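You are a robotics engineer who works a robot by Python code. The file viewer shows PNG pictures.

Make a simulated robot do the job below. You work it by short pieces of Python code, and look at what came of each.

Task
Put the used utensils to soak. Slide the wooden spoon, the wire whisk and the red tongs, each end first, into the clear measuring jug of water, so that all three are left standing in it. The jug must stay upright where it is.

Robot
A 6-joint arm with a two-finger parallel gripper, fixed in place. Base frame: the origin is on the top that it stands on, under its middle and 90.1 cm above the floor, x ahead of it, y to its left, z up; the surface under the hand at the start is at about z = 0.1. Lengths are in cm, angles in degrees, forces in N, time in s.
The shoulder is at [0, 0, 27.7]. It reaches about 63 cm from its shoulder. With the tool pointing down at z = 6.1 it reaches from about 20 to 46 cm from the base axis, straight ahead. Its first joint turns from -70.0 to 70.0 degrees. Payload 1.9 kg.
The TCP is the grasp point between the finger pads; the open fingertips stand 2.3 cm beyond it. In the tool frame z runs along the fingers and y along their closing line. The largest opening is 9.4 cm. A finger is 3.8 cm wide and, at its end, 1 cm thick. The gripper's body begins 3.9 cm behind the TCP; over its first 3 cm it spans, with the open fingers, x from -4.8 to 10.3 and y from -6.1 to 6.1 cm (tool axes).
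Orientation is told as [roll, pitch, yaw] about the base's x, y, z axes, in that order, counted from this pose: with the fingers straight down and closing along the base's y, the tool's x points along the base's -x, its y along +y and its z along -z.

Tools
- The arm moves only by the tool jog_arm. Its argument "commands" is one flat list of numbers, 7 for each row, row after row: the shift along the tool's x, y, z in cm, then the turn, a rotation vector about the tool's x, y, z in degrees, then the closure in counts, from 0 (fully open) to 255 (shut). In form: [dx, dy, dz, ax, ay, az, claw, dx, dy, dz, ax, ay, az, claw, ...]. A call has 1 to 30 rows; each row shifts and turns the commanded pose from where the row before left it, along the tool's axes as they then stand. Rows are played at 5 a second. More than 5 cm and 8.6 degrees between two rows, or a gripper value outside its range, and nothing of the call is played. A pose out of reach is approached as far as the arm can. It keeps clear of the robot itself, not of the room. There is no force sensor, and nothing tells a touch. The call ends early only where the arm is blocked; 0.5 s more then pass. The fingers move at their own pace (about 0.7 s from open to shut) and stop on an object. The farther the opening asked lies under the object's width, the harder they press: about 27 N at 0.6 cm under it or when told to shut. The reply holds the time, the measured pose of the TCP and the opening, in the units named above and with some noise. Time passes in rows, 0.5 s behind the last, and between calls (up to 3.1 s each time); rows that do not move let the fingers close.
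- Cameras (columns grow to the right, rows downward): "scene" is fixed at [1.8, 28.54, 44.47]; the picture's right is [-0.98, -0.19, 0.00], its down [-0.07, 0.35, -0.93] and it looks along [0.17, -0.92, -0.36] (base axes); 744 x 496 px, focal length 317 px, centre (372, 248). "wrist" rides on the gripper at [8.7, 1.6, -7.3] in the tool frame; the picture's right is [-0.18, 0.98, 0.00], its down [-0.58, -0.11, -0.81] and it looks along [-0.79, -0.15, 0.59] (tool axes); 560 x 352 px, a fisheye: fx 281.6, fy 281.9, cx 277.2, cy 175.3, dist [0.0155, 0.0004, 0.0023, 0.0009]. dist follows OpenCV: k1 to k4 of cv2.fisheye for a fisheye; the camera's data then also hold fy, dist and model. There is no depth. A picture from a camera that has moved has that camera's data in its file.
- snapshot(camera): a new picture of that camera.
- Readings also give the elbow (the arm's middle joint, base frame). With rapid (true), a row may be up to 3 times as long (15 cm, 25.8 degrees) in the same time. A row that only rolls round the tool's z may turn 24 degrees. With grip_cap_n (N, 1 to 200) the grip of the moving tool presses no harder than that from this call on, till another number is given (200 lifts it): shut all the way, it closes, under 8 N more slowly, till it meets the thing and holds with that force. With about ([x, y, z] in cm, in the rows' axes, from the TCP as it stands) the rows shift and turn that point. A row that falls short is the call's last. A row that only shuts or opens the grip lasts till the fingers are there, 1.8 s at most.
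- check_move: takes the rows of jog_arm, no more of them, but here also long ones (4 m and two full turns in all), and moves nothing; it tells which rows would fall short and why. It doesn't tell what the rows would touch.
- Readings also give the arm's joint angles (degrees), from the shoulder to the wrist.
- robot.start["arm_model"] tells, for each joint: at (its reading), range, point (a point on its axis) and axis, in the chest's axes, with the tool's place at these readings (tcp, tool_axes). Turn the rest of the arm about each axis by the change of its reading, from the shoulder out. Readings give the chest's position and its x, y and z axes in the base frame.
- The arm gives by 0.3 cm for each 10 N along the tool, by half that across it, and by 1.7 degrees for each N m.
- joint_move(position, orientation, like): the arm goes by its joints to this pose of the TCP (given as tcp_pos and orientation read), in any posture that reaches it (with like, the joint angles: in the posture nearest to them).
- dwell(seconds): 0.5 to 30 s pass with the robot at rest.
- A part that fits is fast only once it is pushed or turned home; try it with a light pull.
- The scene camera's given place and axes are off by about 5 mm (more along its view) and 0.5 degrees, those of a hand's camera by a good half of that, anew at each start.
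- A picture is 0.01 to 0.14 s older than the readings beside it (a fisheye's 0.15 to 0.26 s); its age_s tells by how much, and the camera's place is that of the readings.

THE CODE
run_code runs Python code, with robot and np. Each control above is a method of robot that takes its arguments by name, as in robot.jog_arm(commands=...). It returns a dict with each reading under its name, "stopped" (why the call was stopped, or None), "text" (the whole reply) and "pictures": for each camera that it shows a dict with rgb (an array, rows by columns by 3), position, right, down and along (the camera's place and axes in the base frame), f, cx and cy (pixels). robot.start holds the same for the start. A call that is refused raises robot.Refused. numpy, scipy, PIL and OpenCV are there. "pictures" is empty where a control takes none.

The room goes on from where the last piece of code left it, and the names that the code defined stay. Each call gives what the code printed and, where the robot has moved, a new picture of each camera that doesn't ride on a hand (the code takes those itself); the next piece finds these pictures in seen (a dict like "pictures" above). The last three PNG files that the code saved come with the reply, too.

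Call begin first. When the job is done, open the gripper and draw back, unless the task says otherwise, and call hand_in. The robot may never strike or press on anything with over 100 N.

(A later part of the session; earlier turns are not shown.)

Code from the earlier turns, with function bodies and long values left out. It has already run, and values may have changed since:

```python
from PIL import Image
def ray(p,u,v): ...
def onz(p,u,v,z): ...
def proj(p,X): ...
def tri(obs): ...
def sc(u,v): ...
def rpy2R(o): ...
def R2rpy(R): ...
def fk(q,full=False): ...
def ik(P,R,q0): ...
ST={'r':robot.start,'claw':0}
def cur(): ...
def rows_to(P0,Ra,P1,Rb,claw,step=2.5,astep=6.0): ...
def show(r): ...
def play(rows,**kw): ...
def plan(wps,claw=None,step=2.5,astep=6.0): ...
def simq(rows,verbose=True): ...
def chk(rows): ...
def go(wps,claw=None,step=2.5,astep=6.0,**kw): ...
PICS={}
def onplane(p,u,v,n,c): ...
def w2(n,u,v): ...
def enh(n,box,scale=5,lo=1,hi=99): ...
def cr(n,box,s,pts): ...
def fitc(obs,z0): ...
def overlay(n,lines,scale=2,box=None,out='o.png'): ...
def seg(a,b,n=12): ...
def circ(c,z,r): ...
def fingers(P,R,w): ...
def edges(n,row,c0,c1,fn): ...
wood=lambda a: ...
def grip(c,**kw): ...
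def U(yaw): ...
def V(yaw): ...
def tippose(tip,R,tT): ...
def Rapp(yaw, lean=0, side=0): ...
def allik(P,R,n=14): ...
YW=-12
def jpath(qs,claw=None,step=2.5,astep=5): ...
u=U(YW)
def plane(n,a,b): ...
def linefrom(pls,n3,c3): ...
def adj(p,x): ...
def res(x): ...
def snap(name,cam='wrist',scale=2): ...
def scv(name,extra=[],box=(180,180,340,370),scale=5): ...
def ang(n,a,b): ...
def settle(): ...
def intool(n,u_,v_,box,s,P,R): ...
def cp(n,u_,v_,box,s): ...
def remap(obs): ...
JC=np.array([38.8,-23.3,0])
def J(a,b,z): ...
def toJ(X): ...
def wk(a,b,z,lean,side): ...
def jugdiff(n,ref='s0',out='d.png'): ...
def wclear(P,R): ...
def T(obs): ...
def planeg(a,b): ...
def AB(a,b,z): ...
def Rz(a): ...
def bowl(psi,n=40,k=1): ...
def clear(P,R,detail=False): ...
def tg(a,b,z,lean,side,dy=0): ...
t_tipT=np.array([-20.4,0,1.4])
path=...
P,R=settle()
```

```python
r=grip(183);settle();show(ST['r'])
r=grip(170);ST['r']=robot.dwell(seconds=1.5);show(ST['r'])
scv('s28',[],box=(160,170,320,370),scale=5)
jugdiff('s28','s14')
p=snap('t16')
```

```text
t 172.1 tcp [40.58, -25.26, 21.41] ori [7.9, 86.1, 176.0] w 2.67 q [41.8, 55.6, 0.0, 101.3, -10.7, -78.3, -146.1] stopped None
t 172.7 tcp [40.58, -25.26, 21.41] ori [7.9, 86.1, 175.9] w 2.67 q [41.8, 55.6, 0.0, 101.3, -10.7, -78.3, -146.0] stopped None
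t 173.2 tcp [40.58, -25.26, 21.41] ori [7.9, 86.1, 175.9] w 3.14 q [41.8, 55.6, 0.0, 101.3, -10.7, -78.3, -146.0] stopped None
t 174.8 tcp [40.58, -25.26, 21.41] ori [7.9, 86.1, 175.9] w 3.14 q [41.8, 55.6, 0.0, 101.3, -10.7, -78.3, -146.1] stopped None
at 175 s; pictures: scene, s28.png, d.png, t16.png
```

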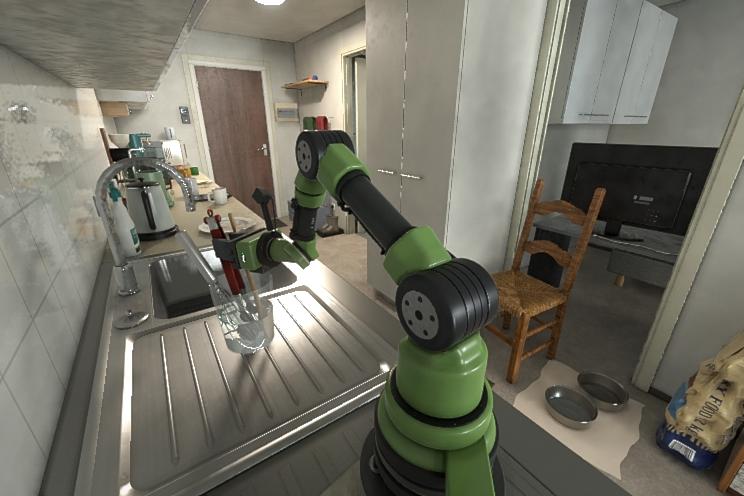

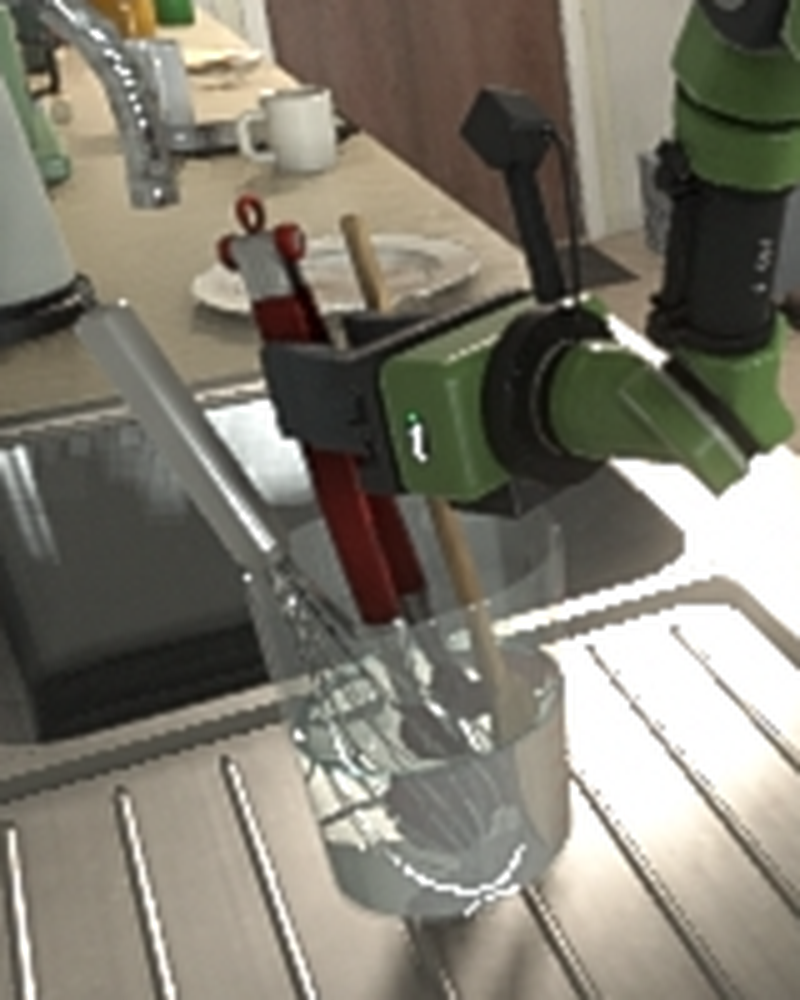

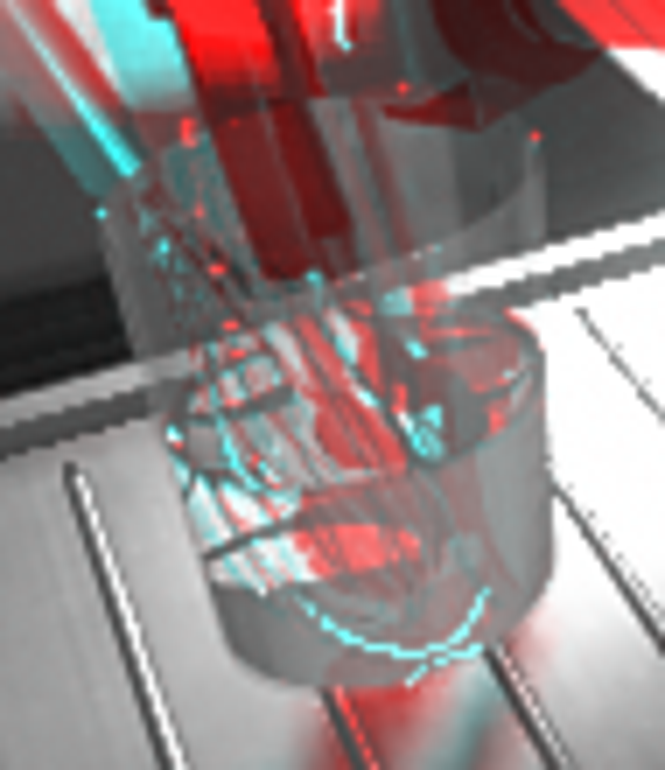

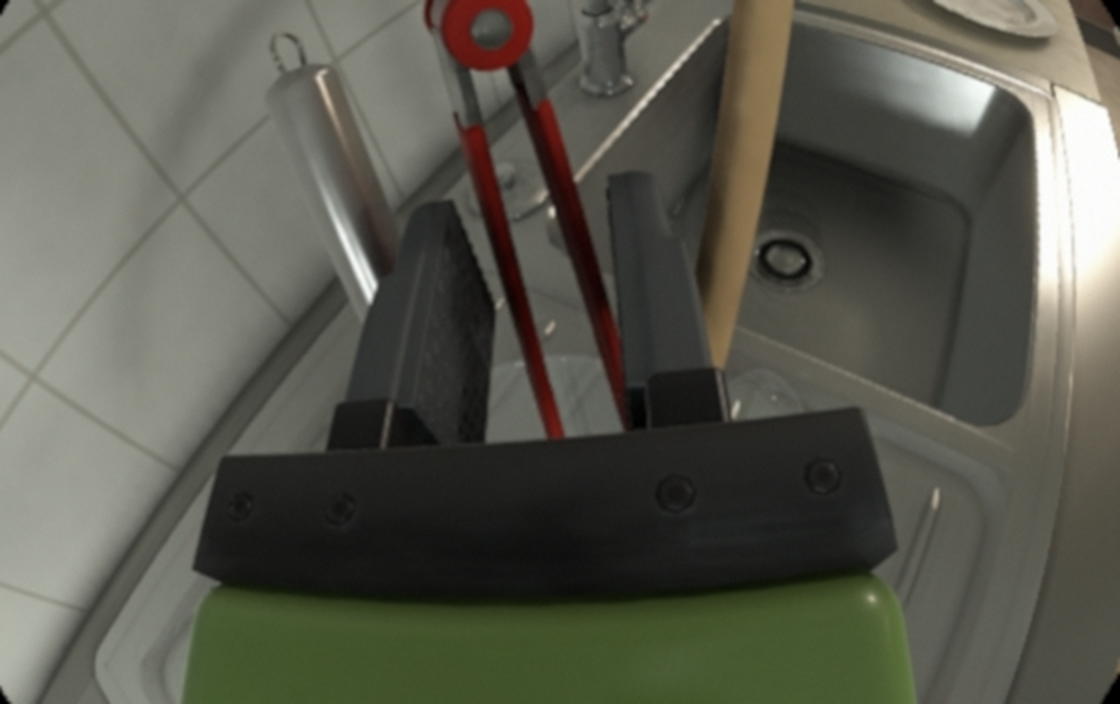

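```python
P,R=cur()
r=go([(P-5*R[:,2]+[0,0,0.6],R)],step=0.6);settle()
p=snap('t17')
r=go([(P-9*R[:,2]+[0,0,3],R)],step=1.2);settle()
r=go([(JC-8*u+[0,0,32],Rapp(YW,20))],claw=0,step=2,astep=4);settle()
p=snap('j4')
scv('s29',[],box=(160,190,320,370),scale=6)
```

```text
rows 9 maxerr 0.00 maxdq 2.4 qend [  46.9    49.58    0.    116.54  -10.02  -89.12 -146.14]
t 177.0 tcp [35.97, -24.3, 22.37] ori [8.2, 86.1, 176.4] w 3.14 q [46.6, 49.6, 0.0, 115.8, -10.3, -88.3, -146.1] stopped None
rows 5 maxerr 0.00 maxdq 2.4 qend [  52.09   41.16    0.    127.25  -13.64  -92.35 -145.39]
t 179.0 tcp [31.88, -23.32, 25.06] ori [7.8, 86.1, 175.9] w 3.14 q [52.1, 40.8, 0.0, 127.5, -13.8, -92.2, -145.4] stopped None
rows 5 maxerr 0.00 maxdq 8.9 qend [  49.59   15.85    0.    124.73  -45.01  -49.52 -132.06]
t 181.0 tcp [30.96, -21.64, 32.01] ori [-0.9, 69.8, 167.2] w 9.38 q [49.7, 15.6, 0.0, 124.7, -45.8, -49.3, -131.2] stopped None
at 182 s; pictures: scene, t17.png, j4.png, s29.png
```

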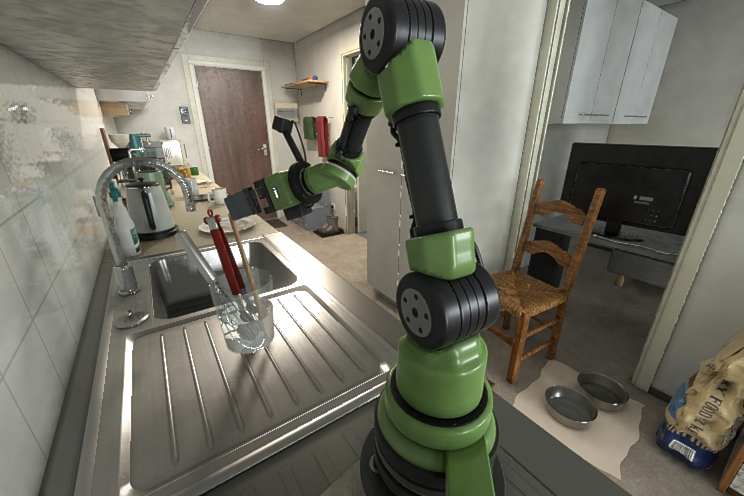

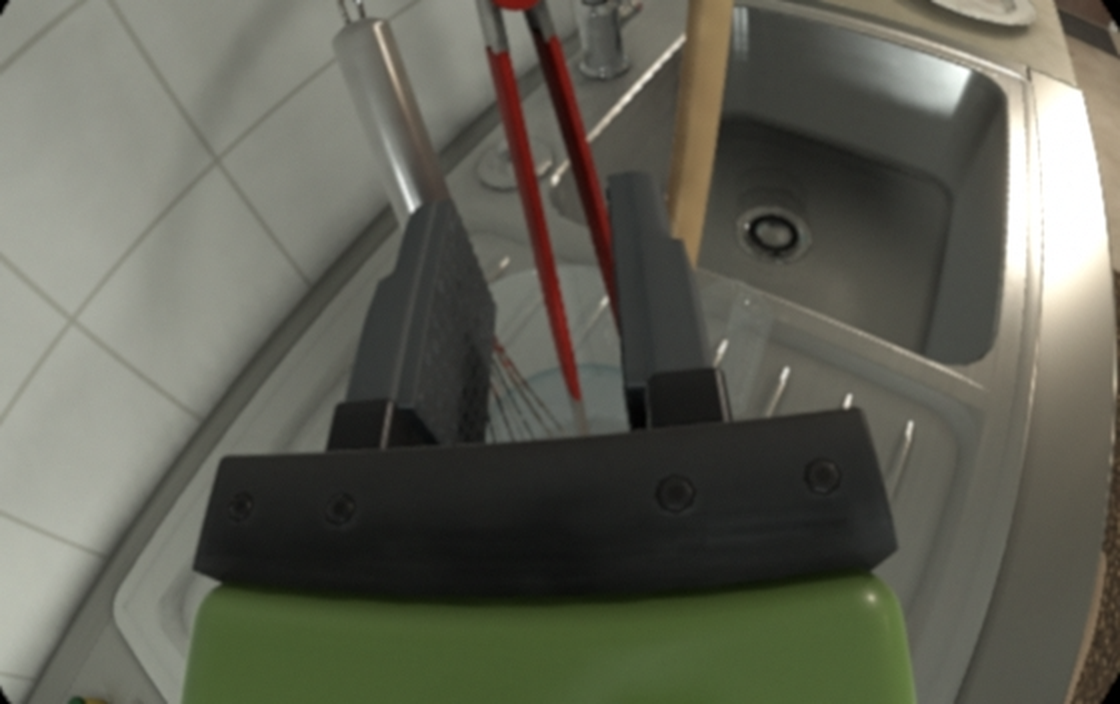

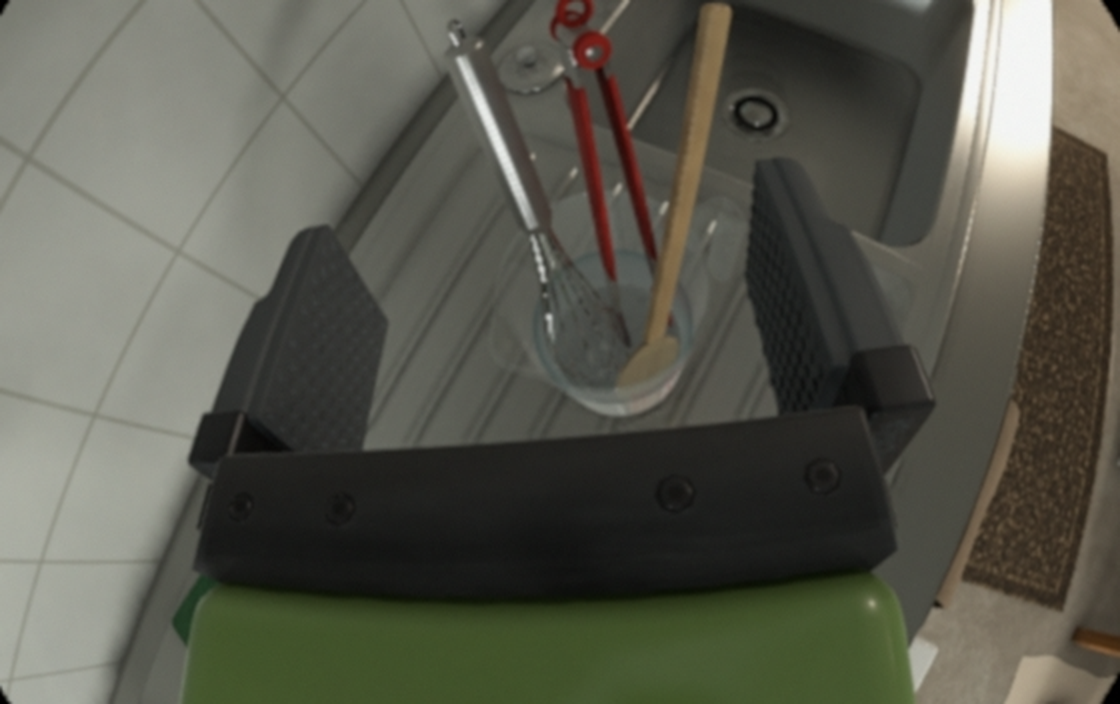

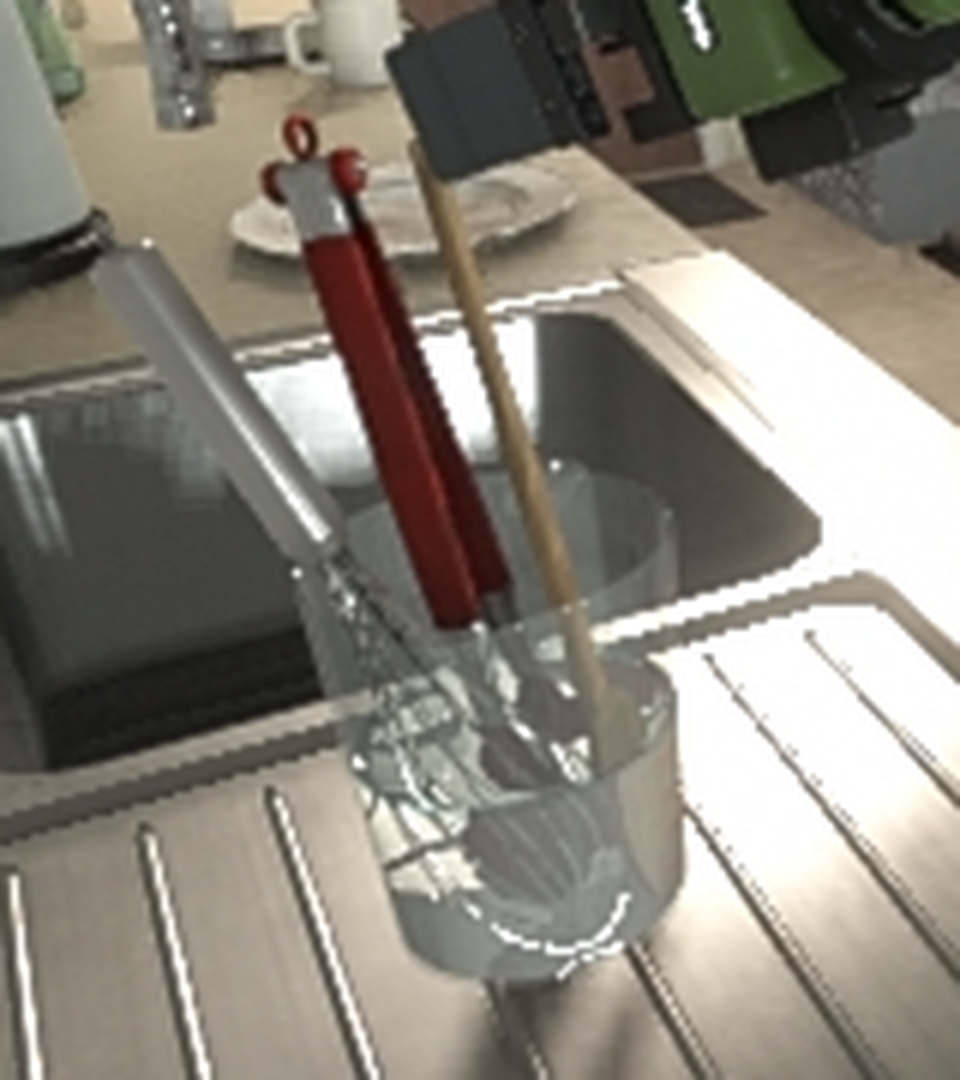

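```python
B29=((160,190),6)
print('whisk end',T([w2('j4',466,50),cp('s29',125,255,*B29)]),'neck',T([w2('j4',541,230),cp('s29',318,560,*B29)]))
print('tongs cap',T([w2('j4',592,50),cp('s29',347,172,*B29)]))
print('spoon end',T([w2('j4',715,8),(PICS['s28'],160+352/5,170+217/5)]))
q0=np.array(ST['r']['joint angles'])
rows,poses=jpath([q0,np.array([57,5,0,120,-30,-28,-118.])],claw=0,step=2.5,astep=5)
print([p_[1] for p_ in poses][-1]);c=robot.check_move(commands=[float(x) for row in rows for x in row]);print(c['text'])
if 'every row' in c['text']: r=play(rows)
settle();scv('s30',[],box=(160,190,320,370),scale=6)
ST['r']=robot.dwell(seconds=10);show(ST['r'])
scv('s31',[],box=(160,190,320,370),scale=6)
b=(160,190,320,370);A_=PICS['s30']['rgb'][b[1]:b[3],b[0]:b[2]].astype(float).mean(2);B_=PICS['s31']['rgb'][b[1]:b[3],b[0]:b[2]].astype(float).mean(2)
Image.fromarray(np.stack([A_,B_,B_],-1).astype(np.uint8)).resize((800,900),Image.BICUBIC).save('creep.png')
A_=PICS['s0']['rgb'].astype(float).mean(2);B_=PICS['s31']['rgb'].astype(float).mean(2)
Image.fromarray(np.stack([A_,B_,B_],-1).astype(np.uint8)).crop((80,130,420,450)).resize((1190,1120),Image.BICUBIC).save('all.png')
```

```text
whisk end (array([ 8.37,  4.34, 25.31]), [0.1, 0.1]) neck (array([ 3.88,  3.12, 14.89]), [0.14, 0.14])
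tongs cap (array([ 4.98, -1.48, 26.95]), [0.03, 0.03])
spoon end (array([ 7.38, -7.01, 26.37]), [0.02, 0.02])
[ 24.29 -29.84  39.25]
every row is in reach
t 184.1 tcp [24.14, -29.81, 39.42] ori [-57.0, 62.1, 77.2] w 9.38 q [56.9, 4.6, 0.0, 120.4, -29.2, -27.8, -118.9] stopped None
t 194.6 tcp [24.14, -29.83, 39.4] ori [-57.0, 62.1, 77.3] w 9.38 q [57.0, 4.6, 0.0, 120.4, -29.3, -27.9, -118.8] stopped None
at 195 s; pictures: scene, s31.png, creep.png, all.png
```

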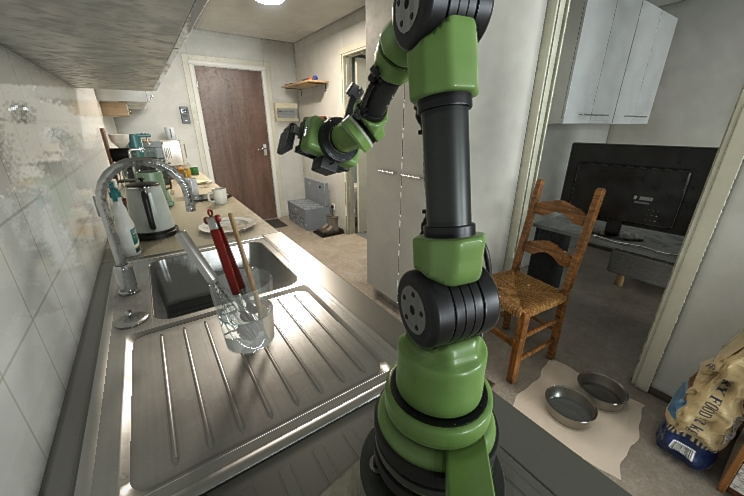

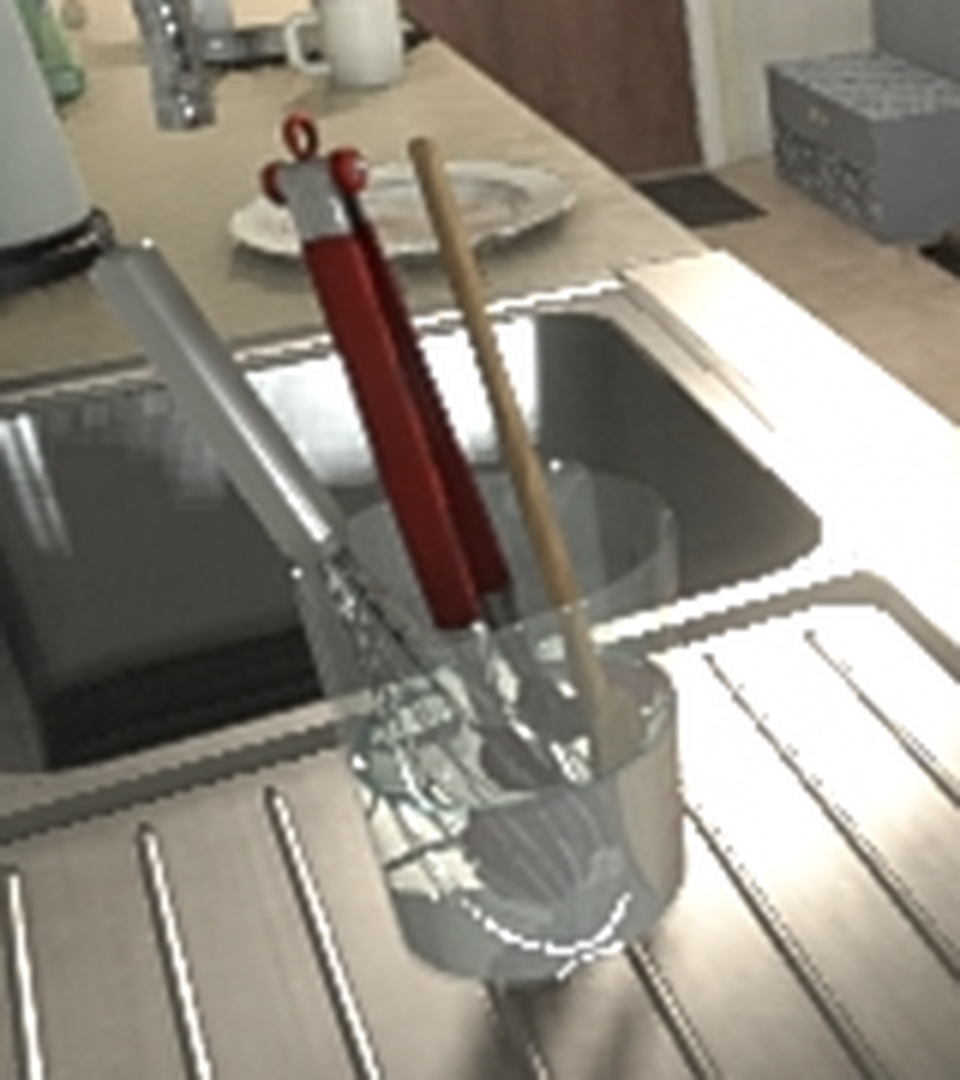

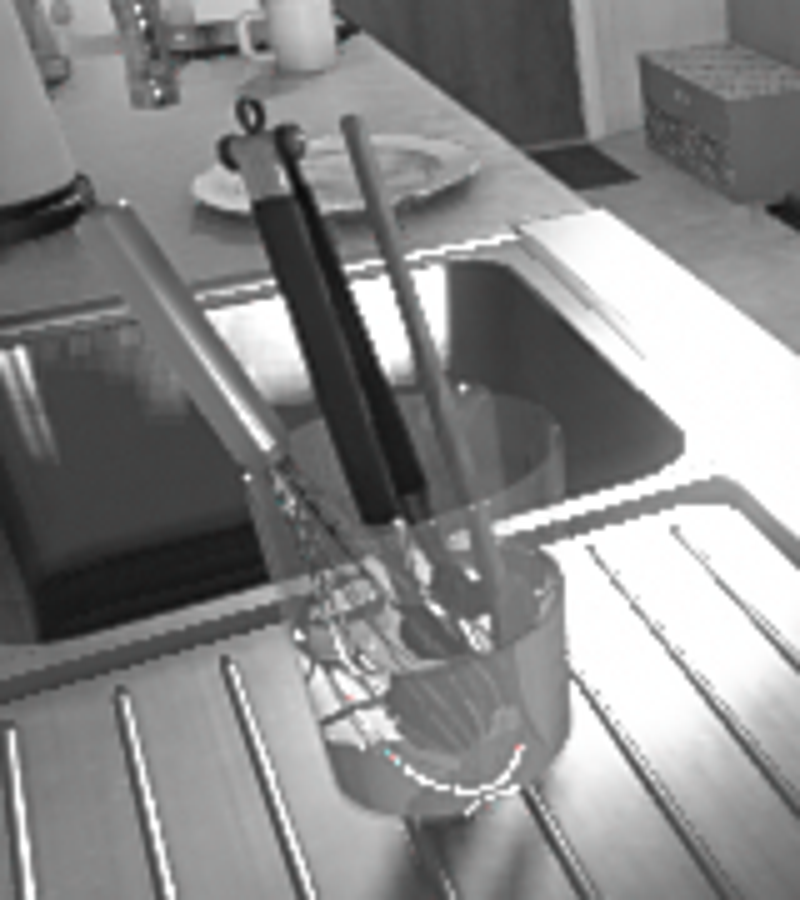

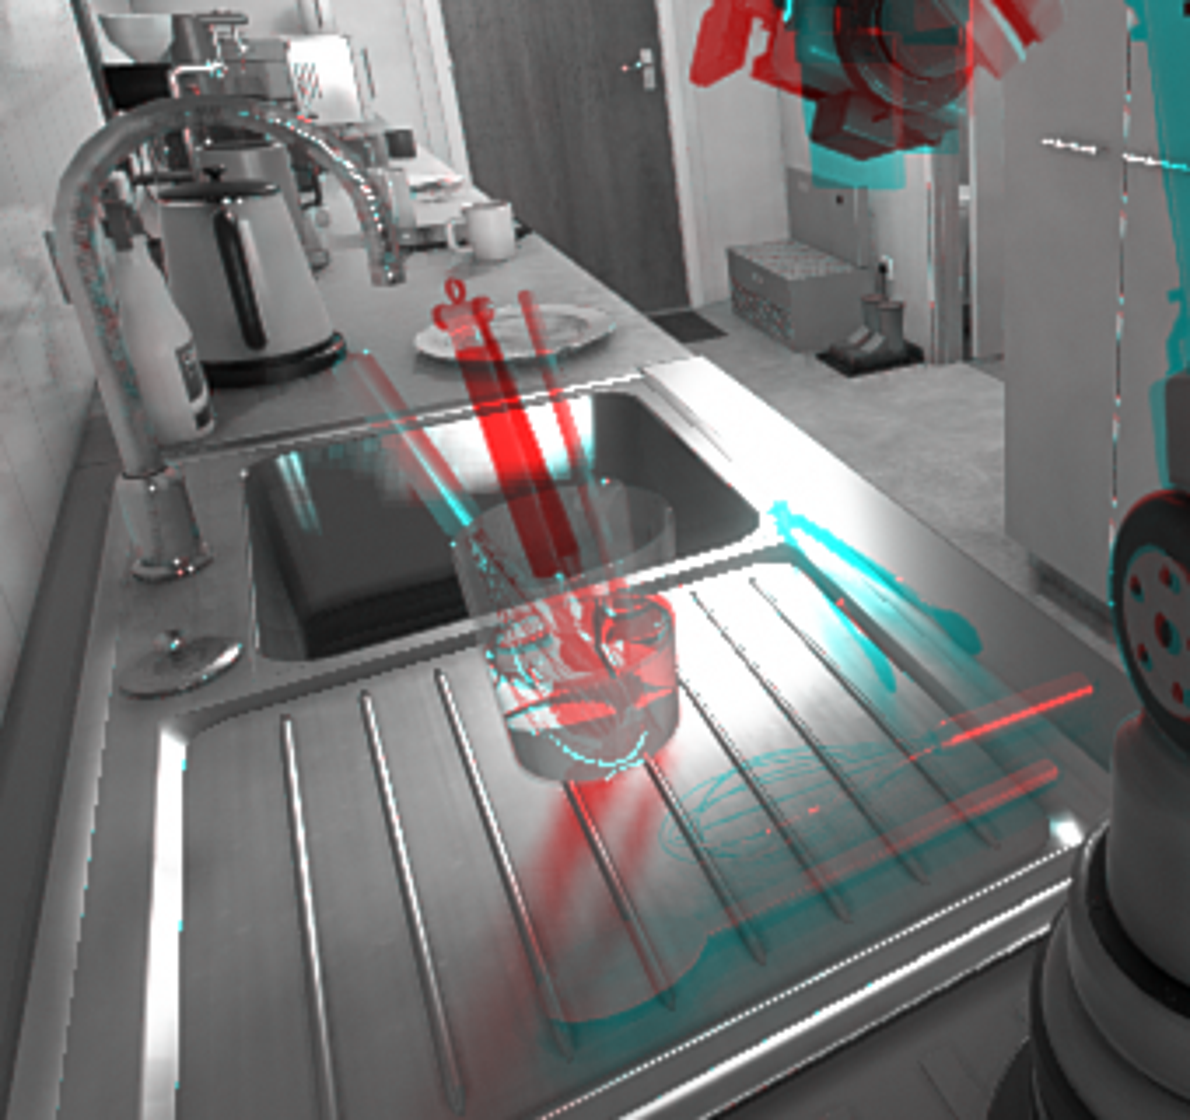

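Request:
hand_in()

```text
Handed in.
```

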